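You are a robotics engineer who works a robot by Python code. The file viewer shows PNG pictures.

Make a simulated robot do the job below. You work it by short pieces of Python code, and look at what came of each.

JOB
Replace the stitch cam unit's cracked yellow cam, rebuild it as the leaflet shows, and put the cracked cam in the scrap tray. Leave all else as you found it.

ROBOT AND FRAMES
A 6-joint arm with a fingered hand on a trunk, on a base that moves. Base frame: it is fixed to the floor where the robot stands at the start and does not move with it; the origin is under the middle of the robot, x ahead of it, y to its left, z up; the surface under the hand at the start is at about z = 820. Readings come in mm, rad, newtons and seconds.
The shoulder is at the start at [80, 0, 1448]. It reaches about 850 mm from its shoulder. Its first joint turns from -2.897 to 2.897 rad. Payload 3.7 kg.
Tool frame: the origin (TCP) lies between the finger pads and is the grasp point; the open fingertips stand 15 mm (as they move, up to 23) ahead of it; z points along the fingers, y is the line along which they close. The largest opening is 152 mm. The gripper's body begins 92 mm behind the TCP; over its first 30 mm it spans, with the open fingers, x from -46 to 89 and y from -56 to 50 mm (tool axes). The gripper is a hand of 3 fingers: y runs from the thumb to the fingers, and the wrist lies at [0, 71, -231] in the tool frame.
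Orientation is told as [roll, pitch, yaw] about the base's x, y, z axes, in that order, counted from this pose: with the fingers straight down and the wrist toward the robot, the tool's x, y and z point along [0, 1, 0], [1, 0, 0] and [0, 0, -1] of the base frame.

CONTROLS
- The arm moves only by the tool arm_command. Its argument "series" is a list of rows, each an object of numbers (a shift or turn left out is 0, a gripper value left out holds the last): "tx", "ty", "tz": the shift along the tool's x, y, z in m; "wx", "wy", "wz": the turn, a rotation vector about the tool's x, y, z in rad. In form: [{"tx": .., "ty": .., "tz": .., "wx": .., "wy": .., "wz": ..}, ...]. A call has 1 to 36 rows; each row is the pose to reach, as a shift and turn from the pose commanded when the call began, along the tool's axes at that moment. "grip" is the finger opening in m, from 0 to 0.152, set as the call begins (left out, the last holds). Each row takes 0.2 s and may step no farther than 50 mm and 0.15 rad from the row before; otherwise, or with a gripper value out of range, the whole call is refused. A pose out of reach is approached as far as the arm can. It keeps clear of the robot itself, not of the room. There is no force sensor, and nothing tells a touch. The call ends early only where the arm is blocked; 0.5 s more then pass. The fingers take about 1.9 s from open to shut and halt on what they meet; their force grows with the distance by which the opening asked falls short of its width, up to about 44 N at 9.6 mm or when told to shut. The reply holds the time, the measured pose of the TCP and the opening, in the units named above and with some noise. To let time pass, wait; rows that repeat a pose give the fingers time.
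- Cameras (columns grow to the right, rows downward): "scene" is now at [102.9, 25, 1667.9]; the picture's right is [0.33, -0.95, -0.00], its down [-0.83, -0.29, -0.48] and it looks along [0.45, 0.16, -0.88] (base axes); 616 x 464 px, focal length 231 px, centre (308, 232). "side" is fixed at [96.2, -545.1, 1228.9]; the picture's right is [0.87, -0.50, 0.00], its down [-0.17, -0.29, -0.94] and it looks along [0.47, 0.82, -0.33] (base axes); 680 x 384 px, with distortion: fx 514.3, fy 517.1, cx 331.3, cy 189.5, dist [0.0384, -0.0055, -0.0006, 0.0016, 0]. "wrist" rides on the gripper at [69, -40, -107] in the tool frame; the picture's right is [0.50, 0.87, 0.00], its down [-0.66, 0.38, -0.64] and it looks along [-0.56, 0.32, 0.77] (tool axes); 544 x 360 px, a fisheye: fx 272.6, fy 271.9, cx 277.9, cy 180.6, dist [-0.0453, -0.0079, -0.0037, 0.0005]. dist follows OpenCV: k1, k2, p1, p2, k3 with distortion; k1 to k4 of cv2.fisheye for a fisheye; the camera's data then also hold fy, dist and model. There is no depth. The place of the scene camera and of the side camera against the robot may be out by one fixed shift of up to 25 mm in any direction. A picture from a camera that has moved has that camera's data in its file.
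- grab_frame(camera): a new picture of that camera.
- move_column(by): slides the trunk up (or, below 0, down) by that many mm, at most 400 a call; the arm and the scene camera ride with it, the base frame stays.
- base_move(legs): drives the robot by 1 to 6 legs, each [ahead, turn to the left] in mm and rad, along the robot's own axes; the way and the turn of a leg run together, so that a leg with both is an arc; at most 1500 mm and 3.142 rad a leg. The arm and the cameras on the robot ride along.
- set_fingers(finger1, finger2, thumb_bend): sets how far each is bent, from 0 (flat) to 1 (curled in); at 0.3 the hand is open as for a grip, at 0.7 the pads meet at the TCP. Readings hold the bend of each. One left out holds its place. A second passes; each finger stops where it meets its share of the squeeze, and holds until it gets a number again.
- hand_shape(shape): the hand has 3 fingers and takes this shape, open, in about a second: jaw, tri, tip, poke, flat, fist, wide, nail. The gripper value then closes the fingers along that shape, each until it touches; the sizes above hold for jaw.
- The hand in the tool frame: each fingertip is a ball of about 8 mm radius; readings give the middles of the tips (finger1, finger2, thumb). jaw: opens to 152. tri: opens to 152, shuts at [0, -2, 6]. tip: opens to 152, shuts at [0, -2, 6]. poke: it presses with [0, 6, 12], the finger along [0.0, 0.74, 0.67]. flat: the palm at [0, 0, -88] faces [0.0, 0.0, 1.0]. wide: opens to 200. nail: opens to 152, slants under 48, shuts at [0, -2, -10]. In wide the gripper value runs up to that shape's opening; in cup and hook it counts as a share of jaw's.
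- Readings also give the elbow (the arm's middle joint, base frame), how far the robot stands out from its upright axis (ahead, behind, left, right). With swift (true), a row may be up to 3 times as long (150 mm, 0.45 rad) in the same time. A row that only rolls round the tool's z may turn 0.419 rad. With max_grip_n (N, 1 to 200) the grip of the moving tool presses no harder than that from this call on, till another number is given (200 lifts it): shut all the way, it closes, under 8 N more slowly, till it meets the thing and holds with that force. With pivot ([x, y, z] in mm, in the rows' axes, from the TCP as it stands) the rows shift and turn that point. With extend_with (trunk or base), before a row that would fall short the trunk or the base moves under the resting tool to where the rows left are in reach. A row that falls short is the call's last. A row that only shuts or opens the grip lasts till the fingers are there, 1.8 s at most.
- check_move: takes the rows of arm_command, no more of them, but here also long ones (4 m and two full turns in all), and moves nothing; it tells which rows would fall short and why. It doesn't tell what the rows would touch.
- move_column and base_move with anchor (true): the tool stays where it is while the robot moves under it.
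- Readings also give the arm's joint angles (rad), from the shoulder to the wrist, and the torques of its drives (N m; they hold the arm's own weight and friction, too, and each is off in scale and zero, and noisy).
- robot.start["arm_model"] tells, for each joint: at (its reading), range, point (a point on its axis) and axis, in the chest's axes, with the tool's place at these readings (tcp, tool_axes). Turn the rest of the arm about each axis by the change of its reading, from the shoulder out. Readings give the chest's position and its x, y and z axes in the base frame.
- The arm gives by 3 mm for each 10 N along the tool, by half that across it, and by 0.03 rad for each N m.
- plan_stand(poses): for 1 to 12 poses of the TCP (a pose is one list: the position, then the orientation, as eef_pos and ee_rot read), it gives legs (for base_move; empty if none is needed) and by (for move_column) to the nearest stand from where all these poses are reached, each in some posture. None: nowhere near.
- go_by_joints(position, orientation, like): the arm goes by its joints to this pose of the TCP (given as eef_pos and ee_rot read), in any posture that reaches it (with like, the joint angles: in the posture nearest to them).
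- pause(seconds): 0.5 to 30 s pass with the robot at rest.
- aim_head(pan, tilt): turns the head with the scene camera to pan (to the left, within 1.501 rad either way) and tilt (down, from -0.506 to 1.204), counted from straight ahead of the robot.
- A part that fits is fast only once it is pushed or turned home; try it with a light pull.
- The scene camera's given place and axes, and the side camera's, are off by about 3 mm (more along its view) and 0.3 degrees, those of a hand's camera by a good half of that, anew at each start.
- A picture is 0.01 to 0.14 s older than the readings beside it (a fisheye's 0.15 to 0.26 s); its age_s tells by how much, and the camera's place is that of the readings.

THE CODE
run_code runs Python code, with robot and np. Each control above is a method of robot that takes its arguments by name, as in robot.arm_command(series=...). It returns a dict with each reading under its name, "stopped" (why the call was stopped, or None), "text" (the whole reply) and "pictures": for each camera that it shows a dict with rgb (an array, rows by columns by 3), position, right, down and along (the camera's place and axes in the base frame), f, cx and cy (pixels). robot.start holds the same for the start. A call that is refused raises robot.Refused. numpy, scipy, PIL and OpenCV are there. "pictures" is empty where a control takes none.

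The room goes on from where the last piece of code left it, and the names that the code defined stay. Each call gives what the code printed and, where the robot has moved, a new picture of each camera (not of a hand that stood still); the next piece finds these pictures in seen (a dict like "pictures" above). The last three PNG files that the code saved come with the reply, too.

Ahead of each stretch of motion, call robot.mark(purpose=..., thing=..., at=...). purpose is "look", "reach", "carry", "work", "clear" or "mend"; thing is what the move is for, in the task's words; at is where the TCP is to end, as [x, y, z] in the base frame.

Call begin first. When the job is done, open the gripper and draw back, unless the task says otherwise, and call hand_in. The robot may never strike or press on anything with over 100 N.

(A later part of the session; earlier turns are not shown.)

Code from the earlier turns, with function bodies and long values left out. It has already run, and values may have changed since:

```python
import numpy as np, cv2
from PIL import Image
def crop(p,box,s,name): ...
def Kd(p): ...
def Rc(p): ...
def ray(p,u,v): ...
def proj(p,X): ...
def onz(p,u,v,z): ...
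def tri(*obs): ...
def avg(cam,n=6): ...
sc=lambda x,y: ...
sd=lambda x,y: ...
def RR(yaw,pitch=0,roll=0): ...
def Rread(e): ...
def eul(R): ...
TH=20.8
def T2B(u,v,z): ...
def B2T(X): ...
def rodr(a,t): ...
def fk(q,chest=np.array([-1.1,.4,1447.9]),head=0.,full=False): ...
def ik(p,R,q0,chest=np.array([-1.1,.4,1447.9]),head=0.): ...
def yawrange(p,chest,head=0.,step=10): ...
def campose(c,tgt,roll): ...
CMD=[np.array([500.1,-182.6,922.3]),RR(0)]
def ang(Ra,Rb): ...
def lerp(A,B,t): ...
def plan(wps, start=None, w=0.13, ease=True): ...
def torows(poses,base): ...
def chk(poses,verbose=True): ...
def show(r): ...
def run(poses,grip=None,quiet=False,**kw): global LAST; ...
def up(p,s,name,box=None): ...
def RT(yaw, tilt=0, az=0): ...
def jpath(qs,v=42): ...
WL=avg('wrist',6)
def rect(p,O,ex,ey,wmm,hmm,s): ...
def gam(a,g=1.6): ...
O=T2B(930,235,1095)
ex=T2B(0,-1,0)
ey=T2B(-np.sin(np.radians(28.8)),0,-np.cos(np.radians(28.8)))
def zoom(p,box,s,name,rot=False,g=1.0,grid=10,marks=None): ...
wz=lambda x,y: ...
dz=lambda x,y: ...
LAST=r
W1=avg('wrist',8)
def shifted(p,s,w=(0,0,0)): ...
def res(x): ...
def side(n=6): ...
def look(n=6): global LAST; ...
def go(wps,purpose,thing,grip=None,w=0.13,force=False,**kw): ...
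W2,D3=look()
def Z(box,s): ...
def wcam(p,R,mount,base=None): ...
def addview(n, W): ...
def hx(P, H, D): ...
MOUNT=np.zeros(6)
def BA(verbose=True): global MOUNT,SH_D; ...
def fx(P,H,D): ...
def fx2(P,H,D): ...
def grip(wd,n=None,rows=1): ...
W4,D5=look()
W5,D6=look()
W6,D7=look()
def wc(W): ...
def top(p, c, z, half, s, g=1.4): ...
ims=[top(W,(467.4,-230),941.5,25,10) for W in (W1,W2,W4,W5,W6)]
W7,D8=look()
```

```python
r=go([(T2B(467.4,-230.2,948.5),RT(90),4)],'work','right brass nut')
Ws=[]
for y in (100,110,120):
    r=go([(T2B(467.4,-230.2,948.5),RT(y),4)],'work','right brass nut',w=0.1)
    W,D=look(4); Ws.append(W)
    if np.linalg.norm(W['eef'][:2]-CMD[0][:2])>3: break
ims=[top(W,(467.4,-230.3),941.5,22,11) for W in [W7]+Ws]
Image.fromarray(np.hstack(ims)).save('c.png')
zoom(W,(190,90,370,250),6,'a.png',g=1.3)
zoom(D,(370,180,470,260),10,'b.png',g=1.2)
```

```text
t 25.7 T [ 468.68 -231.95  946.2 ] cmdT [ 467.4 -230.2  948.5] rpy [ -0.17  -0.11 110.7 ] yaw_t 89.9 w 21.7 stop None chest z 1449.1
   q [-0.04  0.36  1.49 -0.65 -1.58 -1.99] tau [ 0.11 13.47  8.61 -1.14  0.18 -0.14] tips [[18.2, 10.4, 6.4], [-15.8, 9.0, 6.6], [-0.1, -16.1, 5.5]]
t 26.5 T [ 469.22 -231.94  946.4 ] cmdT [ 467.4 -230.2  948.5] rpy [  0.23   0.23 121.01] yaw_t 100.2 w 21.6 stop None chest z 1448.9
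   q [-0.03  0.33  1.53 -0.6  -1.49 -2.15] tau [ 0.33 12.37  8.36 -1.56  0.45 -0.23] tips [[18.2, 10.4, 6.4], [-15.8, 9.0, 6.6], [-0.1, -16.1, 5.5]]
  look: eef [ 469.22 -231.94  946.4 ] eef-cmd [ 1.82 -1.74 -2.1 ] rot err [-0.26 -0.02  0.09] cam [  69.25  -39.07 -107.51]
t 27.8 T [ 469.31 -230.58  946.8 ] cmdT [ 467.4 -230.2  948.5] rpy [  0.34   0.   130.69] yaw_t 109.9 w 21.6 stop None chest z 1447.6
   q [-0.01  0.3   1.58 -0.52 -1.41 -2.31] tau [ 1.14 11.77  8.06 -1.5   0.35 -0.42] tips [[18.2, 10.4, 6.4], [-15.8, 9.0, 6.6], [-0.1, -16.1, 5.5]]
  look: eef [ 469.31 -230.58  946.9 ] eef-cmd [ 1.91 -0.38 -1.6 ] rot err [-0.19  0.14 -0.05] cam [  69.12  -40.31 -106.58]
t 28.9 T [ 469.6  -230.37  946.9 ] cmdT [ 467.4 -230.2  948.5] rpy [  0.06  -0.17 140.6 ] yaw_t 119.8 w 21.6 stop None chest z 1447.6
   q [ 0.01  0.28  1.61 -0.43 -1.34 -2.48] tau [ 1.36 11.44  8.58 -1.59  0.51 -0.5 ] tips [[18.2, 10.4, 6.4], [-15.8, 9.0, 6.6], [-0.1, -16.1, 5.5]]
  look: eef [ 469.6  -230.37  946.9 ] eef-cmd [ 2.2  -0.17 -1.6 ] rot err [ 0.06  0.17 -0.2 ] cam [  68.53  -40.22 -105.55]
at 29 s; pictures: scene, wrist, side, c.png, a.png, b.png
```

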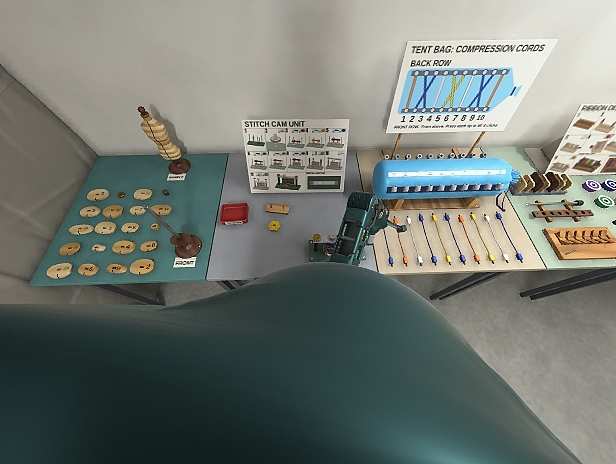

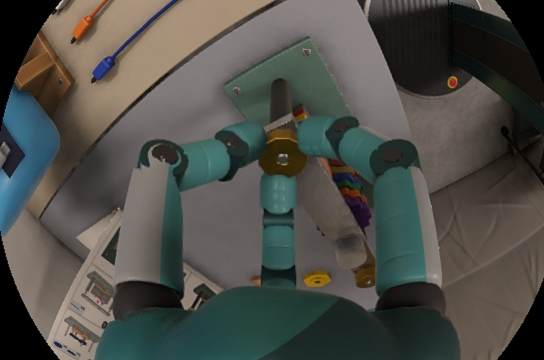

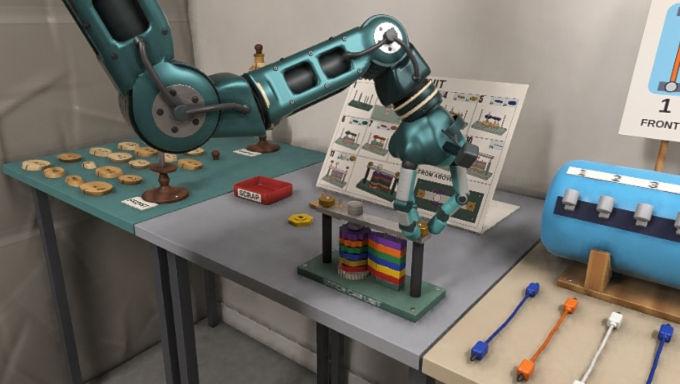

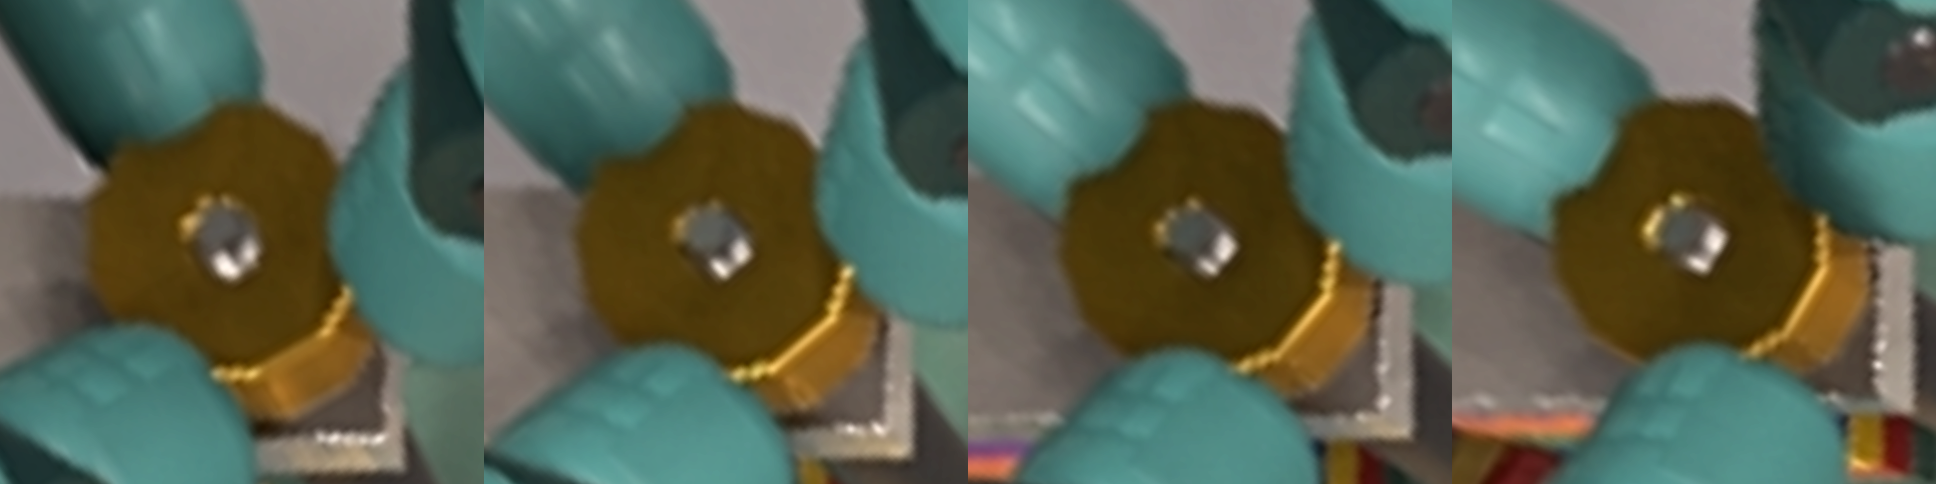

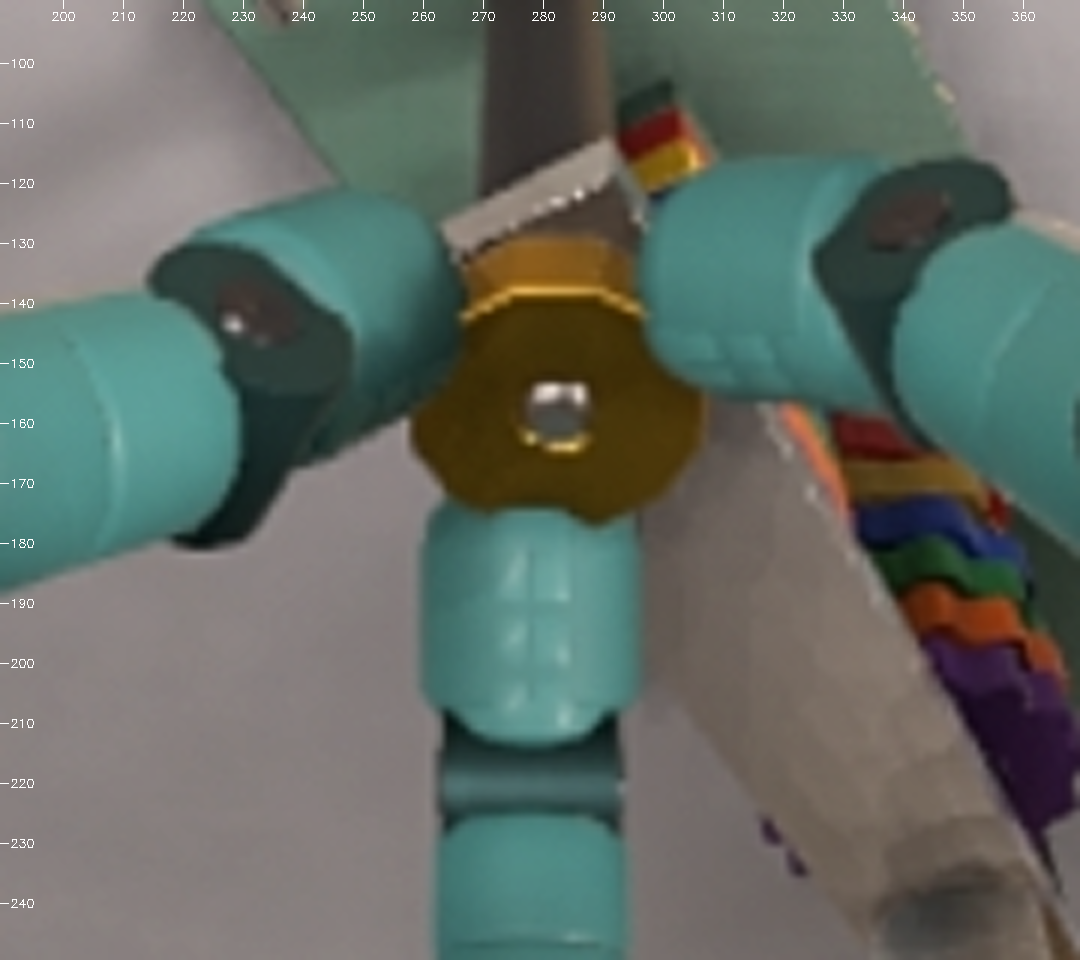

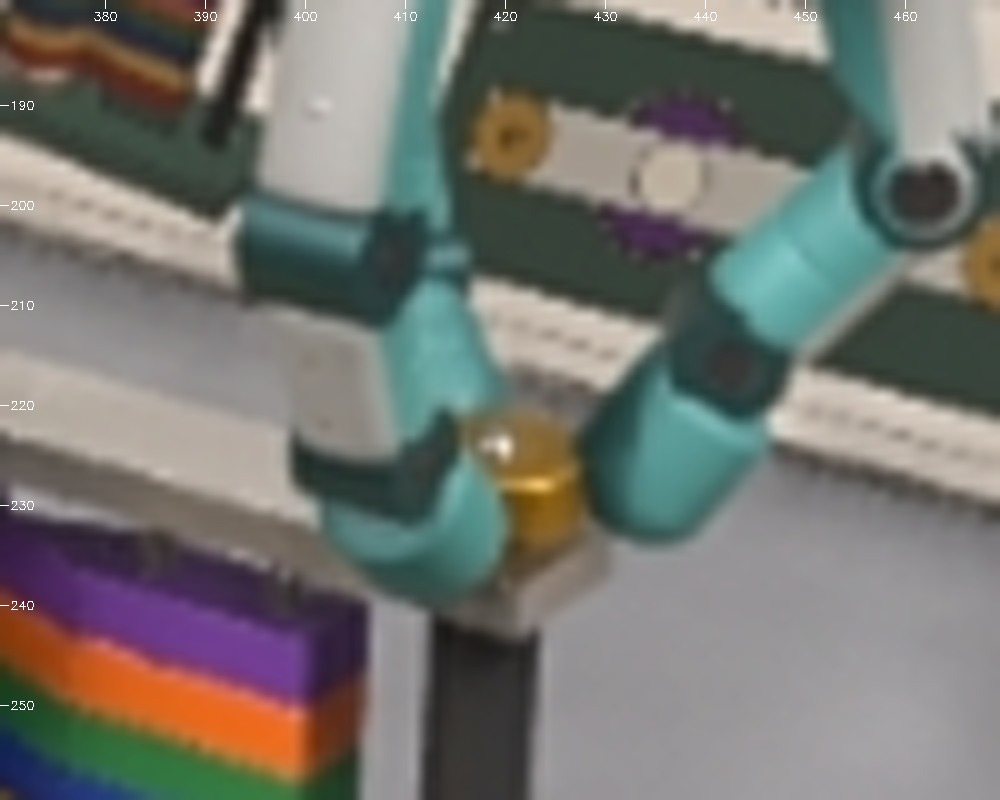

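```python
r=go([(T2B(468.2,-230.2,948.5),RT(146),4)],'work','right brass nut',w=0.13)
W8,D9=look(10)
def strip(Ds,box,s,name,g=1.3):
    ims=[cv2.resize(gam(D['rgb'],g)[box[1]:box[3],box[0]:box[2]],None,fx=s,fy=s,interpolation=cv2.INTER_CUBIC) for D in Ds]
    Image.fromarray(np.hstack(ims)).save(name)
strip([D3,D7,D,D9],(404,214,434,246),14,'b.png')
for n,d in [('D3',D3),('D7',D7),('D',D),('D9',D9)]:
    a=d['rgb'].astype(float); y=(a[...,0]-a[...,2])
    print(n,y[217:238,423:426].mean(1).round())
zoom(W8,(190,90,370,250),6,'a.png',g=1.3)
```

```text
t 30.9 T [ 470.8 -228.9  947. ] cmdT [ 468.2 -230.2  948.5] rpy [  0.    -0.06 166.79] yaw_t 146.0 w 21.7 stop None chest z 1447.6
   q [ 0.09  0.24  1.67 -0.1  -1.22 -3.  ] tau [ 2.3  11.61  8.04 -1.57  0.67 -0.69] tips [[18.2, 10.4, 6.4], [-15.8, 9.0, 6.6], [-0.1, -16.1, 5.5]]
  look: eef [ 470.8 -228.9  947. ] eef-cmd [ 2.6  1.3 -1.5] rot err [ 0.04  0.17 -0.01] cam [  69.49  -40.14 -106.22]
D3 [ 14.  10.   7.   9.  20.  37.  51.  58.  62.  69.  84. 100. 104. 102.  99.  93.  79.  58.  38.  28.  25.]
D7 [ 11.   8.   6.  11.  27.  49.  65.  72.  75.  80.  90.  95.  86.  69.  53.  38.  21.   5.  -6. -12. -11.]
D [ 14.  10.   8.  14.  28.  47.  61.  68.  72.  81.  94. 103. 101.  93.  90.  84.  71.  52.  37.  28.  23.]
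D9 [  3.   2.   1.   1.   0.   2.   3.   6.   8.   7.   3.  -4. -11. -15. -15. -16. -20. -26. -28. -26. -19.]
at 31 s; pictures: scene, wrist, side, b.png, a.png
```

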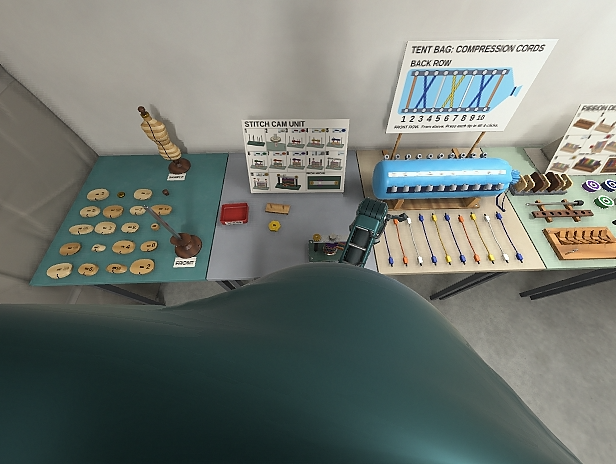

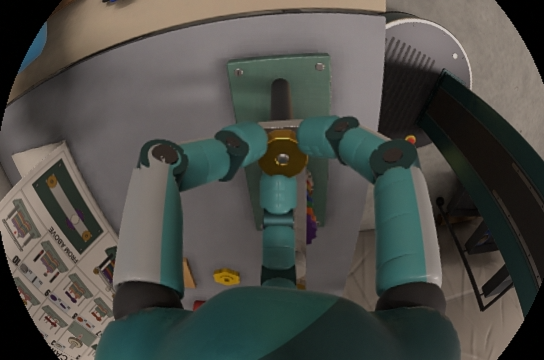

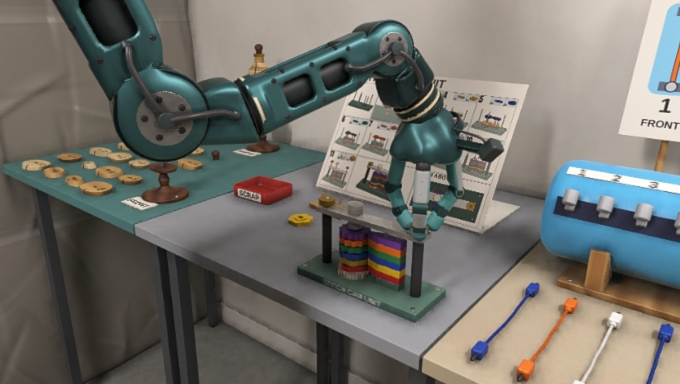

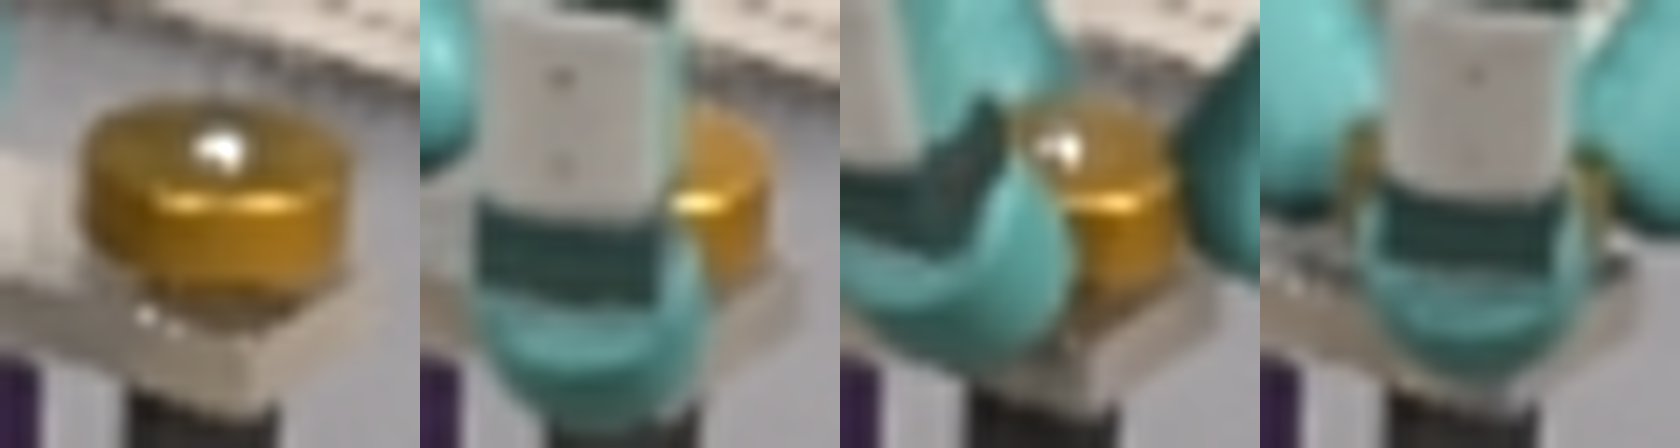

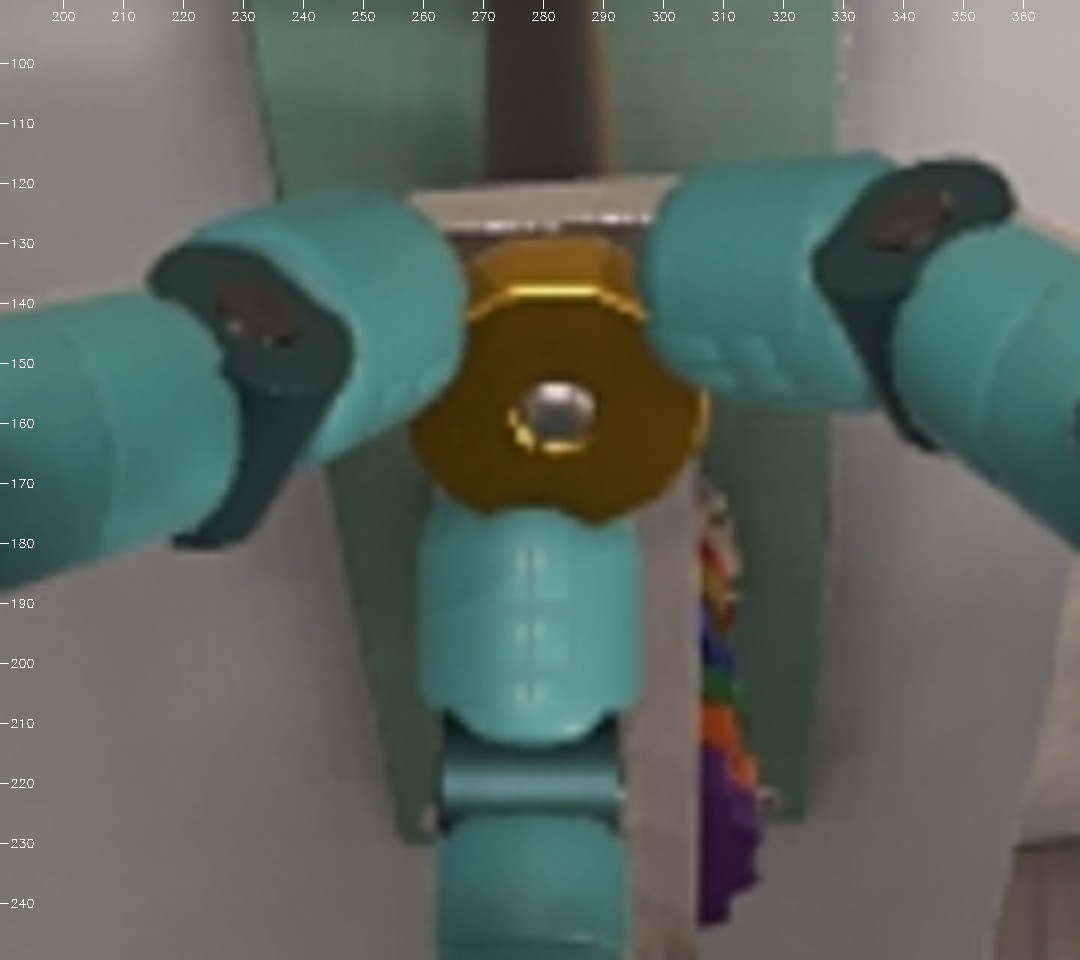

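```python
strip([W7]+Ws+[W8],(268,132,296,172),13,'a.png',1.5)
for W in [W7]+Ws+[W8]:
    a=W['rgb'].astype(float); print(a[148:169,280:284,2].mean(1).round(), (a[126:143,280:284,0]).mean(1).round())
A=gam(rect(WL,O+ey*215,ex,ey,110,100,12),1.5); Image.fromarray(A).save('b.png')
A=gam(rect(WL,O+ey*125+ex*175,ex,ey,180,100,9),1.5); Image.fromarray(A).save('c.png')
```

```text
[  8.   8.   7.  10.  45. 106. 116.  95.  65.  46.  53.  58.  58.  54.  50.  43.  37.  12.   6.   8.   8.] [ 60.  60.  76.  88.  86.  90.  92.  94.  95.  96. 103. 108. 102.  71.  58.  57.  57.]
[  8.   8.   8.   8.  10.  29. 107. 112.  82.  48.  54.  60.  63.  62.  58.  50.  38.  17.   8.   8.   8.] [ 72.  71.  76.  84.  91.  96.  98. 100. 101. 101. 103. 123. 162.  91.  61.  60.  60.]
[  6.   7.   6.   6.   7.  29. 118. 124.  88.  50.  47.  50.  53.  52.  48.  42.  37.  14.   6.   6.   6.] [ 66.  66.  73.  84.  96.  98. 101. 102. 103. 104. 105. 126. 162.  87.  53.  52.  52.]
[  6.   6.   7.   7.   8.  31. 126. 136. 101.  56.  50.  52.  54.  51.  45.  46.  62.  16.   3.   6.   7.] [ 56.  57.  68.  85. 100. 103. 104. 105. 104. 104. 106. 125. 160.  86.  53.  51.  52.]
[  8.   8.  10.   9.   9.  30. 126. 140. 110.  66.  51.  46.  44.  41.  32.  40.  72.  20.   2.   4.   7.] [113. 109.  86.  79.  98.  97.  98.  99.  99.  97.  93. 122. 186.  90.  52.  54.  58.]
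at 31 s; pictures: a.png, b.png, c.png
```

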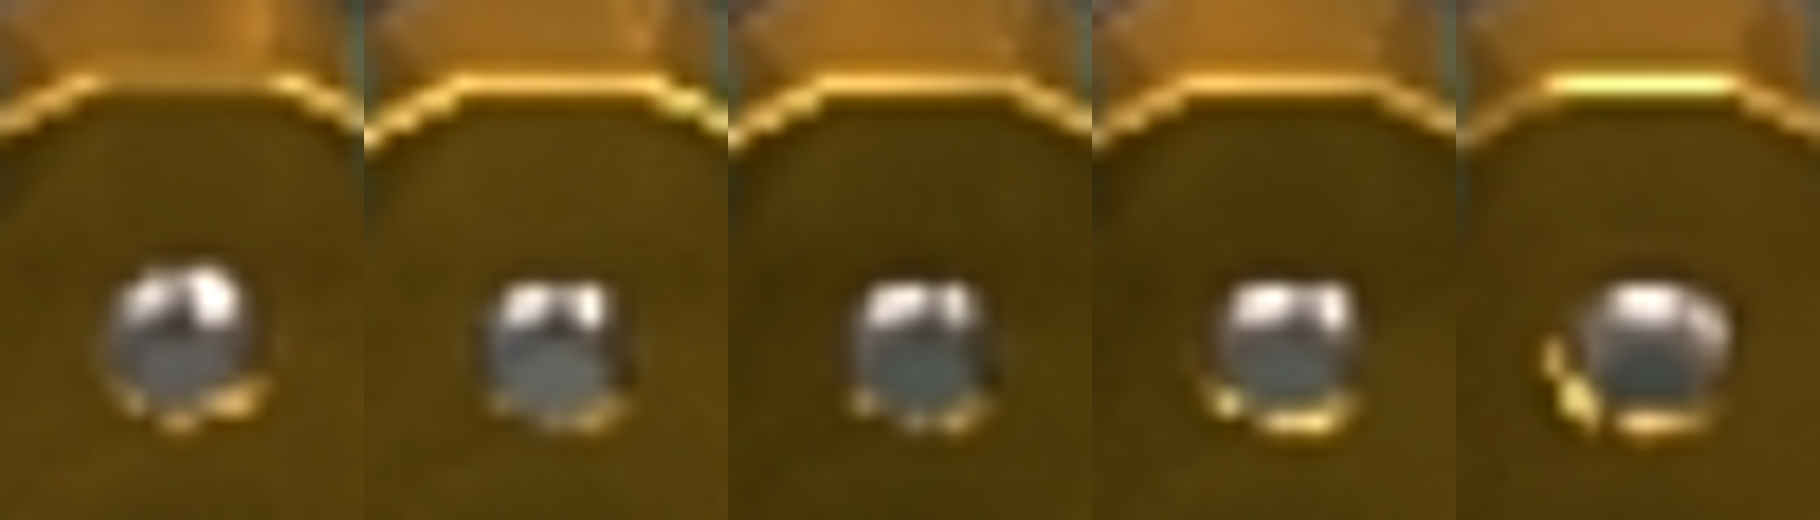

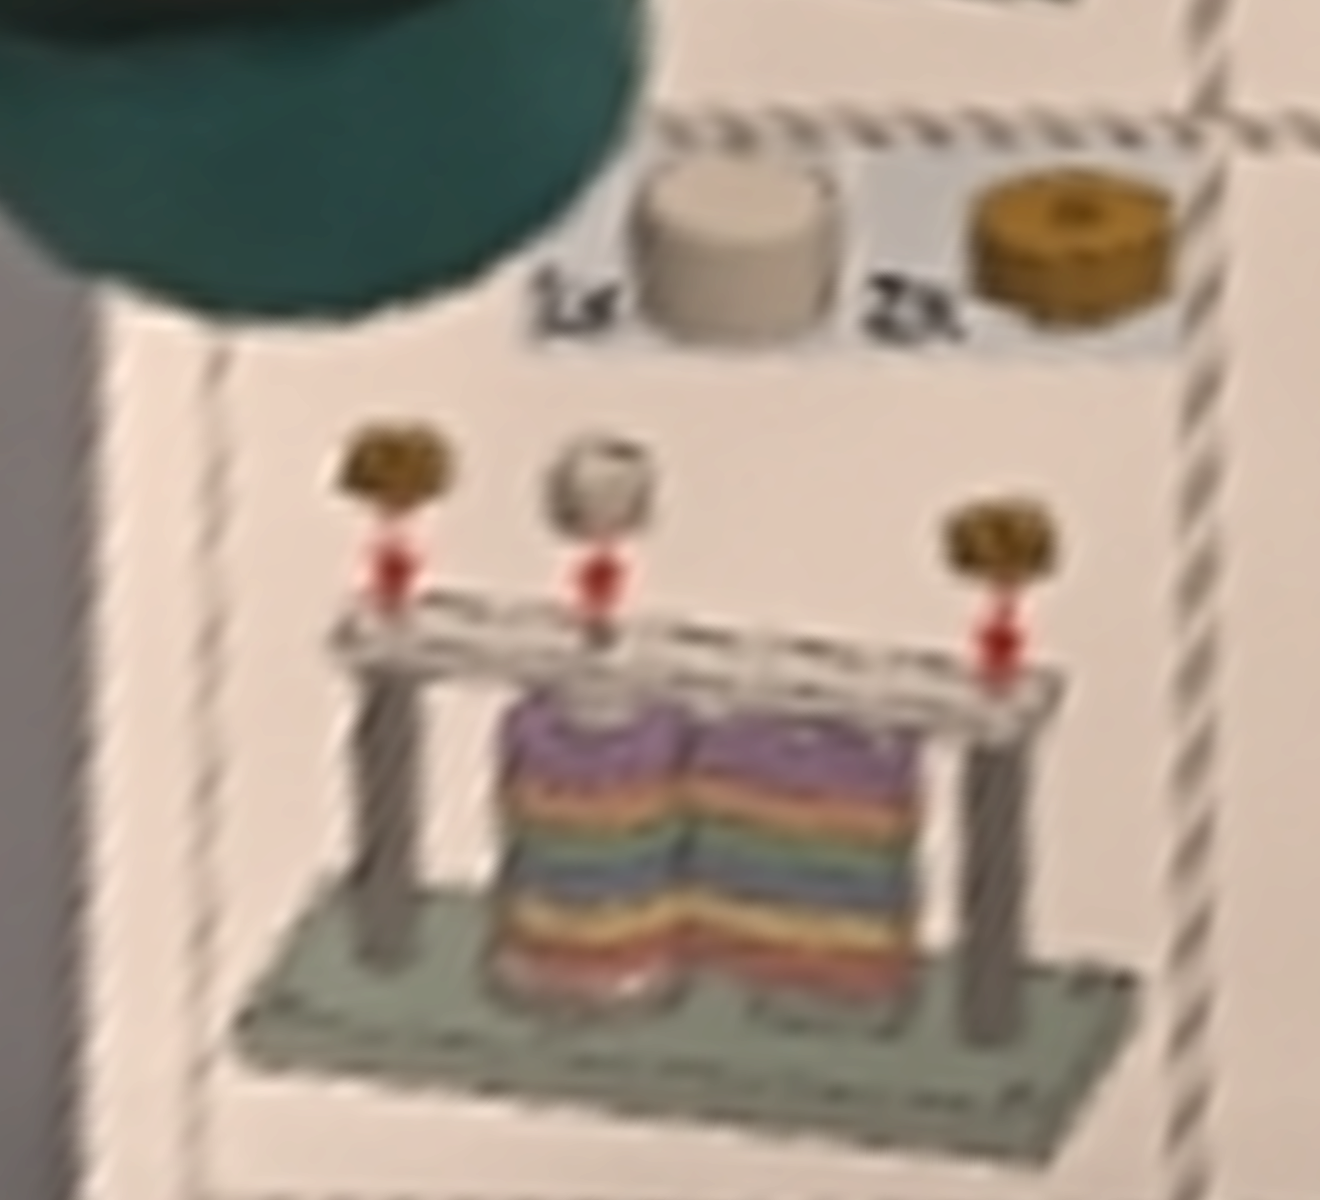

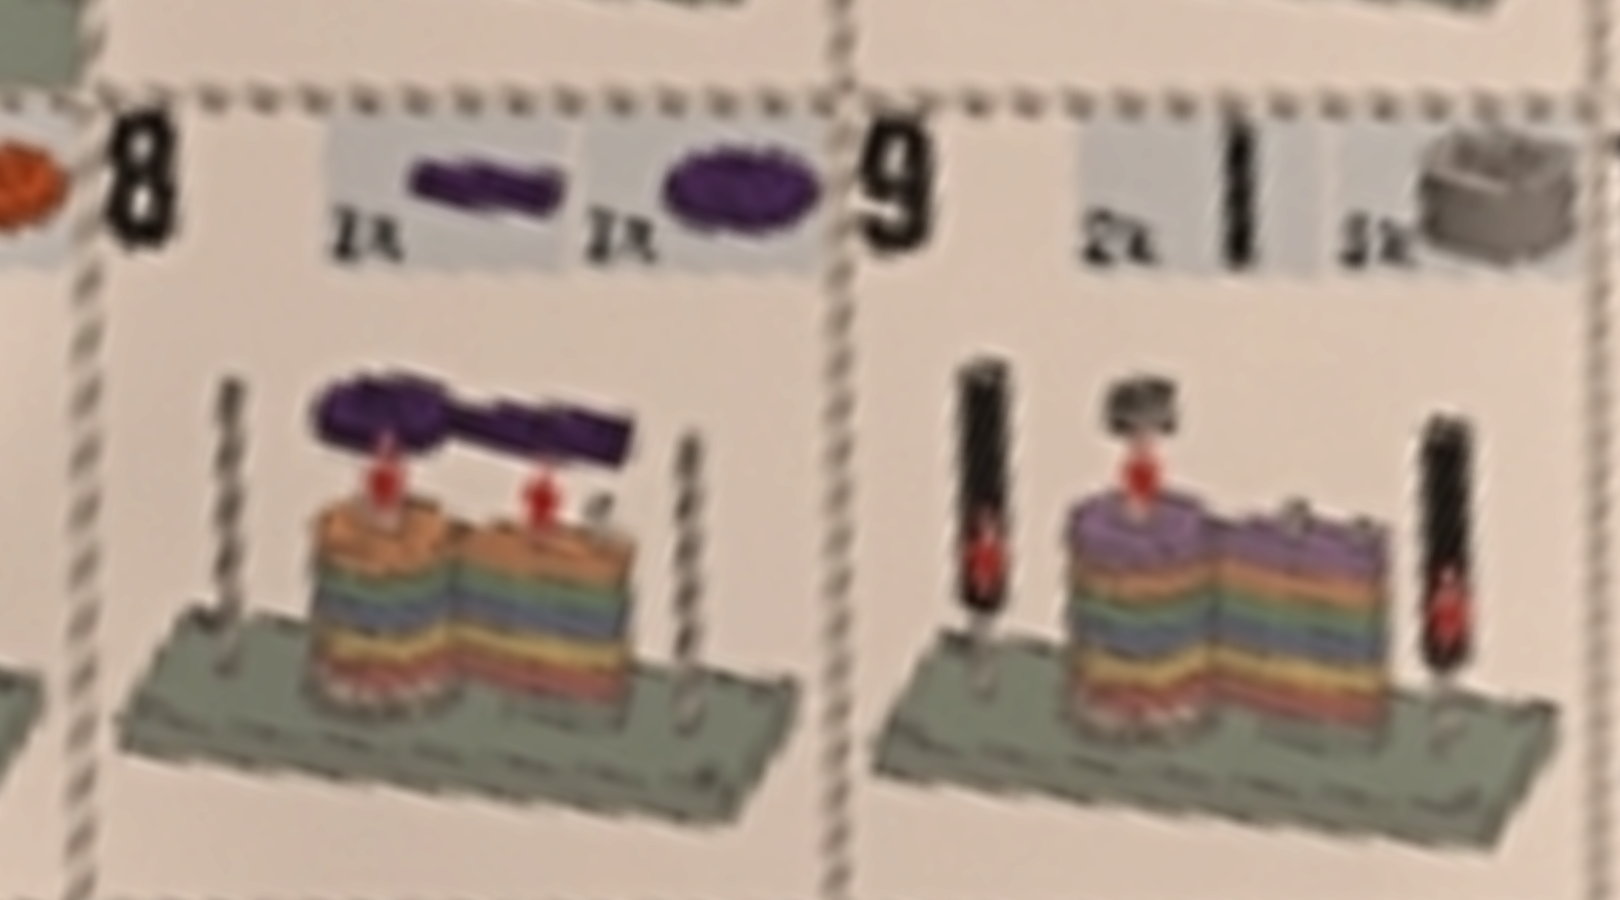

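```python
for dz_ in (0,15,30):
    ch=np.array([-1.1,.4,1447.9+dz_])
    for nm,pp in [('nutR',(468,-230,946)),('nutR+',(468,-230,954)),('nutL',(467,-65,946))]:
        print(dz_,nm,yawrange(T2B(*pp),ch,step=5))
for back in (30,45,55,65):
    ch=np.array([-1.1-back,.4,1447.9+30])
    print('back',back,[yawrange(T2B(*pp),ch,step=5) for pp in [(467,-65,946),(467,-65,954),(468,-230,946)]])
print(LAST['trunk travel left (down, up)'])
```

```text
0 nutR [[-200, -95], [40, 145]]
0 nutR+ [[-200, -100], [45, 145]]
0 nutL [[-175, -85], [75, 165]]
15 nutR [[-200, -90], [35, 145]]
15 nutR+ [[-200, -95], [40, 145]]
15 nutL [[-175, -80], [70, 165]]
30 nutR [[-200, -80], [25, 145]]
30 nutR+ [[-200, -85], [30, 145]]
30 nutL [[-175, -75], [65, 165]]
back 30 [[[-180, -70], [55, 165]], [[-180, -75], [60, 165]], [[-200, -70], [20, 145]]]
back 45 [[[-180, -60], [50, 165]], [[-180, -70], [55, 165]], [[-200, -90], [35, 145]]]
back 55 [[[-180, -55], [40, 165]], [[-180, -60], [45, 165]], [[-200, -100], [45, 145]]]
back 65 [[[-180, -25], [10, 165]], [[-180, -50], [-20, 5], [35, 165]], [[-200, -105], [55, 145]]]
[-808.0, 32.0]
at 31 s; pictures: none, as the robot has not moved
```

```python
def roll(p0,p1,y0,y1,step=22):
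    n=int(np.ceil(abs(y1-y0)/step)); return [(p0+(p1-p0)*k/n,RT(y0+(y1-y0)*k/n)) for k in range(1,n+1)]
def yaw_now(): return (np.degrees(eul(CMD[1])[2])-TH+180)%360-180
NR=np.array([467.7,-229.8])
def stroke(c,zg,y0,y1,dzp,thing,wopen=36,wg=17):
    p=T2B(c[0],c[1],zg)
    robot.mark(purpose='work',thing=thing,at=(p+[0,0,dzp]).tolist())
    run([(p,CMD[1].copy())],grip=wopen,quiet=True)
    run(roll(p,p,yaw_now(),y0),quiet=True)
    grip(wg)
    run([(p+[0,0,dzp*.6],RT(y0))]+roll(p+[0,0,dzp*.6],p+[0,0,dzp],y0,y1,18))
stroke(NR,946,47,144,2.5,'right brass nut')
W9,D10=look(8)
strip([Ws[0],W8,W9],(262,122,302,182),13,'a.png',1.5)
```

```text
t 35.0 T [ 459.89 -233.96  947.  ] cmdT [ 467.7 -229.8  946. ] rpy [ 0.23  0.97 67.27] yaw_t 46.5 w 29.0 stop None chest z 1448.3
   q [-0.03  0.52  1.21 -0.7  -1.97 -1.35] tau [-4.19 17.15  7.61  1.53  1.65  0.6 ] tips [[13.8, 7.8, 3.3], [-20.1, 11.5, 4.3], [0.3, -4.1, -4.4]]
t 36.9 T [ 473.79 -236.24  948.6 ] cmdT [ 467.7 -229.8  948.5] rpy [  0.11   0.57 164.21] yaw_t 143.4 w 28.9 stop None chest z 1447.5
   q [ 0.09  0.24  1.67 -0.13 -1.21 -2.95] tau [-2.9   3.92  5.48  1.53 -2.46  0.29] tips [[13.8, 7.8, 3.3], [-20.1, 11.5, 4.3], [0.3, -4.1, -4.4]]
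  look: eef [ 473.79 -236.24  948.6 ] eef-cmd [ 6.09 -6.44  0.1 ] rot err [-0.13 -0.68 -0.76] cam [  70.17  -40.3  -105.99]
at 37 s; pictures: scene, wrist, side, a.png
```

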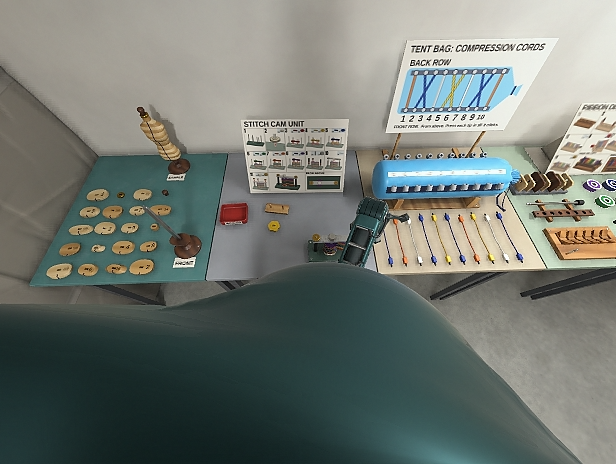

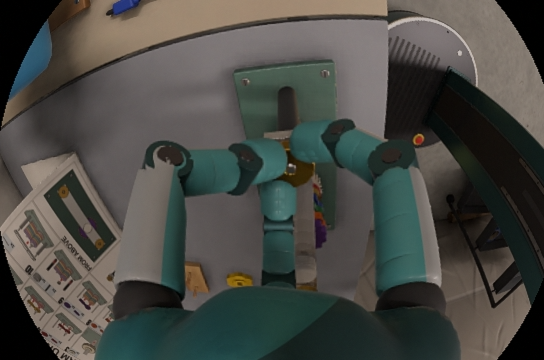

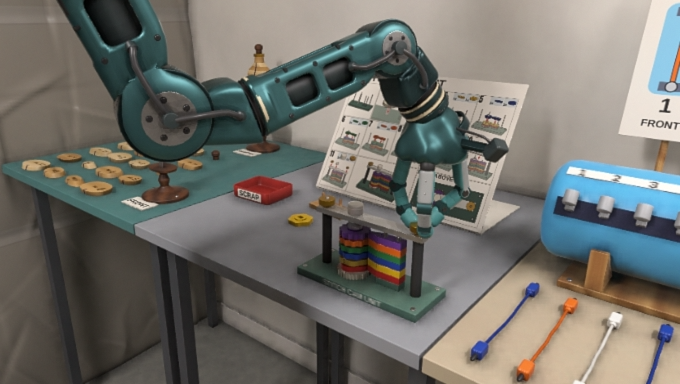

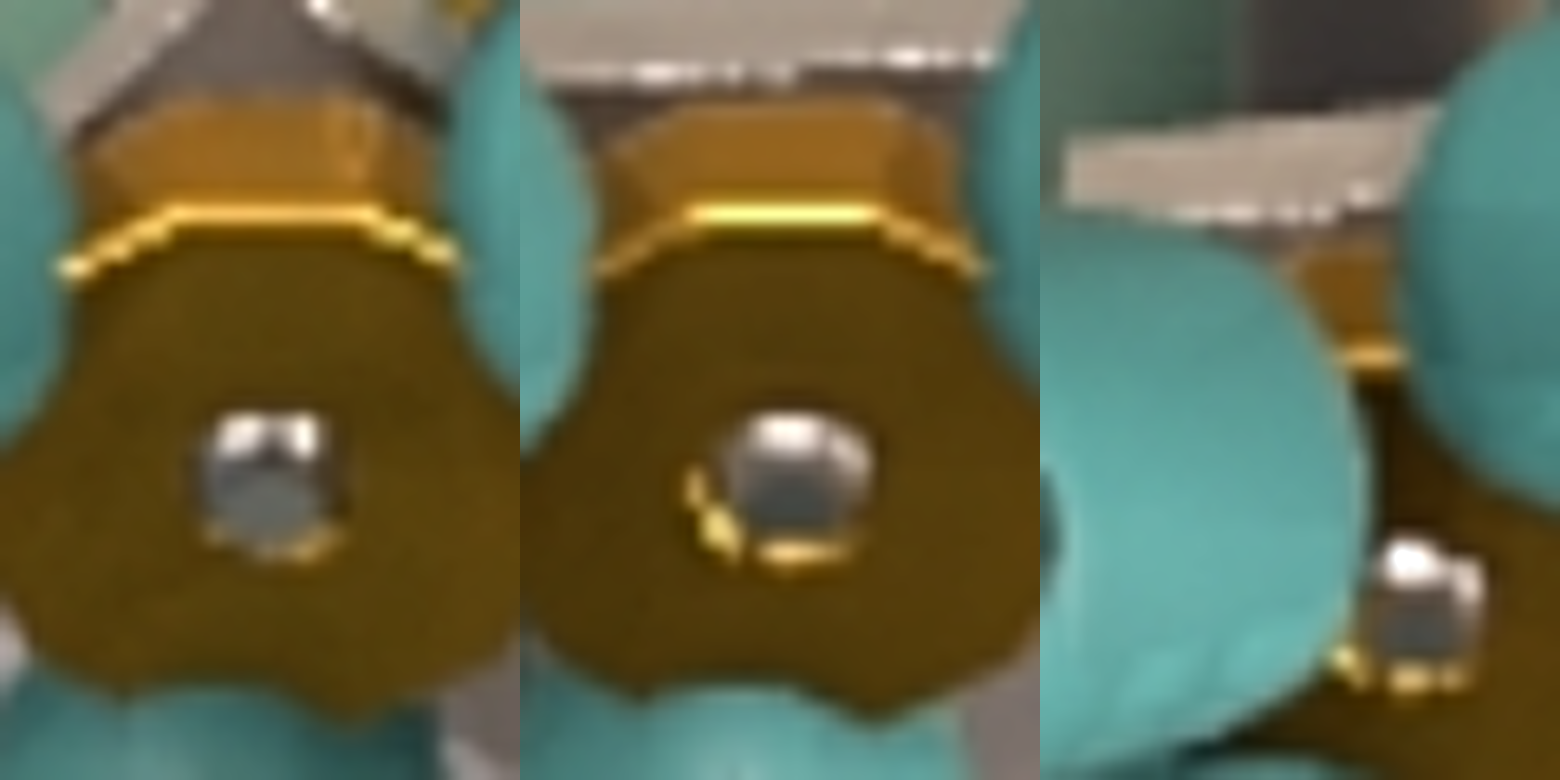

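```python
robot.mark(purpose='mend',thing='right brass nut',at=T2B(467.7,-229.8,966).tolist())
grip(44)
r=go([(T2B(467.7,-229.8,954),RT(140),8,3),(T2B(467.7,-229.8,966),RT(95),10)],'mend','right brass nut')
r=robot.hand_shape(shape='tri'); LAST=r; show(r)
W10,D11=look(10)
strip([D3,D11],(404,214,434,246),20,'b.png')
for n,d in [('D3',D3),('D11',D11)]:
    a=d['rgb'].astype(float); y=(a[...,0]-a[...,2])
    print(n,y[217:238,421:426].mean(1).round(),y[217:238,412:416].mean(1).round())
strip([W2,W10],(245,105,305,170),12,'a.png',1.5)
```

```text
t 38.9 T [ 467.86 -231.    949.  ] cmdT [ 467.7 -229.8  948.5] rpy [ -0.11  -0.06 164.61] yaw_t 143.8 w 43.8 stop None chest z 1448.3
   q [ 0.08  0.24  1.68 -0.13 -1.23 -2.96] tau [-0.24  8.75  6.35 -0.01  0.33 -0.11] tips [[25.8, 14.6, 5.8], [-26.2, 14.7, 7.6], [-0.3, -31.3, 5.5]]
t 41.0 T [ 467.58 -229.5   966.7 ] cmdT [ 467.7 -229.8  966. ] rpy [ -0.11   0.06 115.85] yaw_t 95.1 w 43.2 stop None chest z 1448.3
   q [-0.03  0.35  1.57 -0.63 -1.59 -2.11] tau [-0.26 10.69  6.07 -0.55  0.24  0.03] tips [[25.8, 14.6, 5.8], [-26.2, 14.7, 7.6], [-0.2, -30.3, 6.1]]
t 41.9 T [ 467.93 -229.42  966.4 ] cmdT [ 467.7 -229.8  966. ] rpy [ -0.11   0.06 115.85] yaw_t 95.1 w 142.7 stop None chest z 1448.3
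   q [-0.04  0.35  1.57 -0.63 -1.59 -2.11] tau [-0.43 10.39  5.68 -0.54  0.18 -0.06] tips [[71.7, 41.0, 6.9], [-72.5, 41.2, 7.0], [-0.4, -83.6, 6.1]]
  look: eef [ 467.84 -229.38  966.4 ] eef-cmd [0.14 0.42 0.4 ] rot err [-0.   -0.13  0.05] cam [  70.03  -41.41 -107.3 ]
D3 [ 12.   9.   6.  10.  21.  35.  44.  49.  54.  64.  82.  99. 104. 101.  98.  93.  80.  59.  39.  29.  25.] [ 3.  2.  4. 10. 22. 37. 48. 54. 58. 62. 67. 70. 68. 65. 62. 55. 44. 32. 22. 18. 16.]
D11 [ 14.  10.   9.  16.  30.  44.  50.  53.  58.  71.  91. 106. 107. 103.  98.  90.  74.  52.  35.  26.  22.] [ 2.  2.  5. 15. 31. 45. 54. 59. 64. 72. 78. 78. 75. 72. 67. 56. 42. 29. 23. 21. 22.]
at 42 s; pictures: scene, wrist, side, b.png, a.png
```

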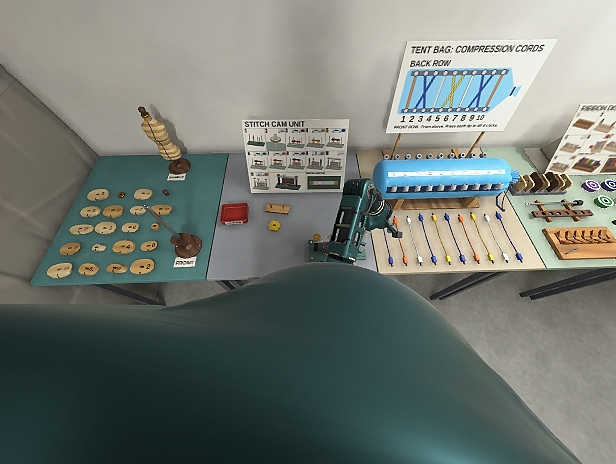

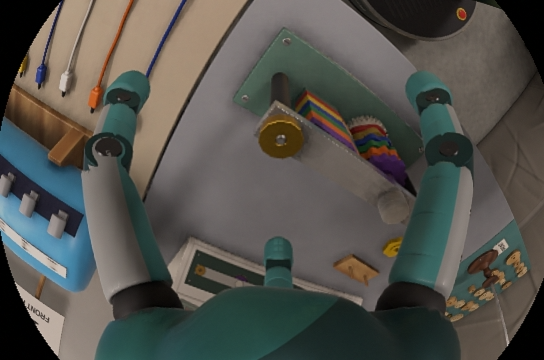

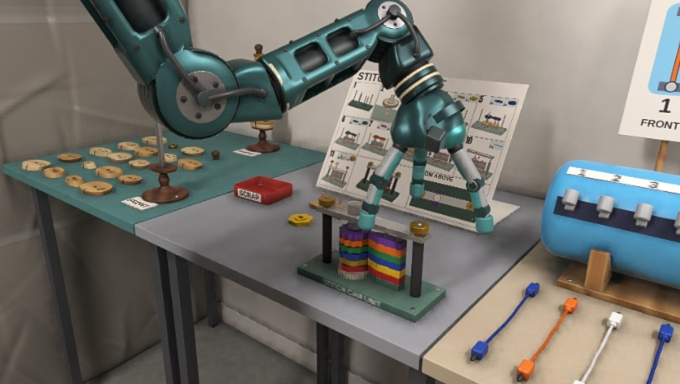

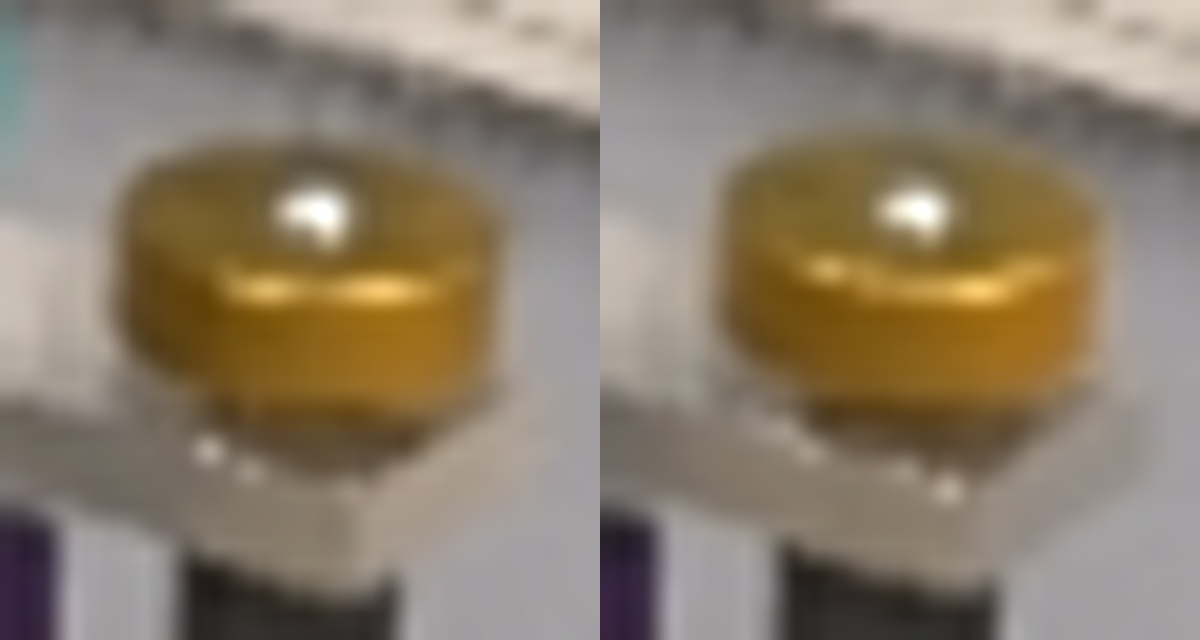

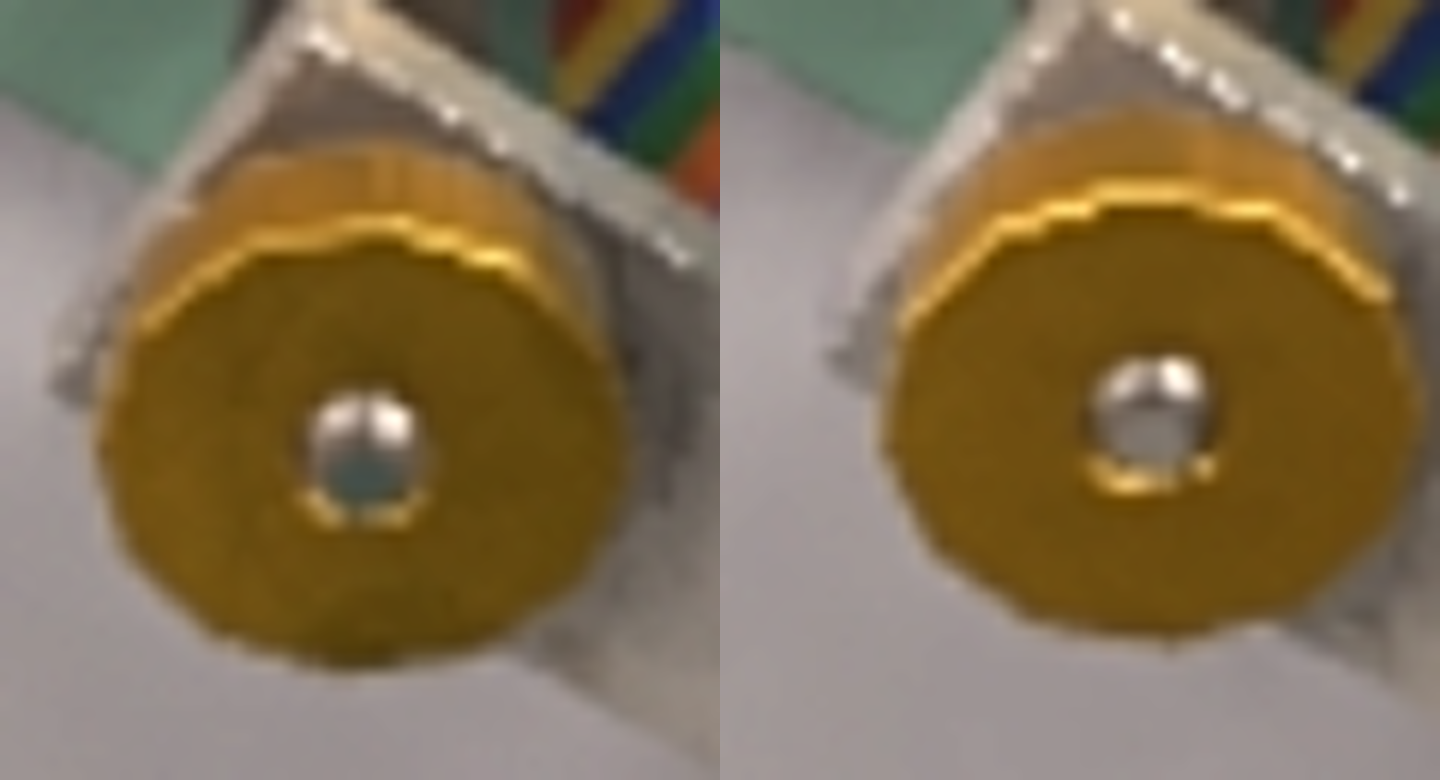

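```python
robot.mark(purpose='reach',thing='right brass nut',at=T2B(467.7,-229.8,944.6).tolist())
z0=LAST['chest position'][2]
r=robot.move_column(by=30); LAST=r; CMD[0]=CMD[0]+[0,0,30]; show(r); print(z0,r['trunk travel left (down, up)'])
r=go([(T2B(467.7,-229.8,975),RT(60),15,5),(T2B(467.7,-229.8,958),RT(38),10,5),(T2B(467.7,-229.8,944.6),RT(30),7)],'reach','right brass nut',grip=40)
r=grip(17)
W11,D12=look()
zoom(W11,(190,90,370,250),6,'a.png',g=1.3)
zoom(D12,(370,180,470,260),10,'b.png',g=1.2)
```

```text
t 43.5 T [ 468.82 -230.18  997.2 ] cmdT [ 467.7 -229.8  996. ] rpy [ -0.11   0.06 115.85] yaw_t 95.1 w 151.3 stop None chest z 1473.9
   q [-0.04  0.35  1.58 -0.63 -1.6  -2.12] tau [-0.4  10.52  6.12 -0.59  0.16 -0.12] tips [[73.3, 41.9, 5.9], [-71.9, 42.2, 6.2], [-0.4, -84.5, 6.1]]
1448.3 [-838.0, 2.0]
t 46.2 T [ 468.14 -231.1   945.9 ] cmdT [ 467.7 -229.8  944.6] rpy [-0.06 -0.11 50.76] yaw_t 30.0 w 37.9 stop None chest z 1473.9
   q [-0.01  0.6   0.96 -0.57 -1.99 -1.  ] tau [-0.28 11.65  4.72 -0.2  -0.41 -0.13] tips [[21.9, 13.2, 6.2], [-23.4, 13.0, 5.9], [-0.3, -26.6, 6.3]]
t 47.3 T [ 466.43 -229.7   944.2 ] cmdT [ 467.7 -229.8  944.6] rpy [ 0.17  0.06 50.94] yaw_t 30.1 w 28.7 stop None chest z 1474.9
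   q [-0.01  0.6   0.96 -0.57 -1.98 -1.  ] tau [ 0.18 14.11  7.16 -1.07  0.21  0.27] tips [[15.6, 9.3, 3.6], [-16.0, 9.1, 2.5], [0.4, -16.1, 3.4]]
  look: eef [ 466.21 -229.73  944.1 ] eef-cmd [-1.49  0.07 -0.5 ] rot err [0.06 0.17 0.14] cam [  70.15  -39.27 -106.15]
at 48 s; pictures: scene, wrist, side, a.png, b.png
```

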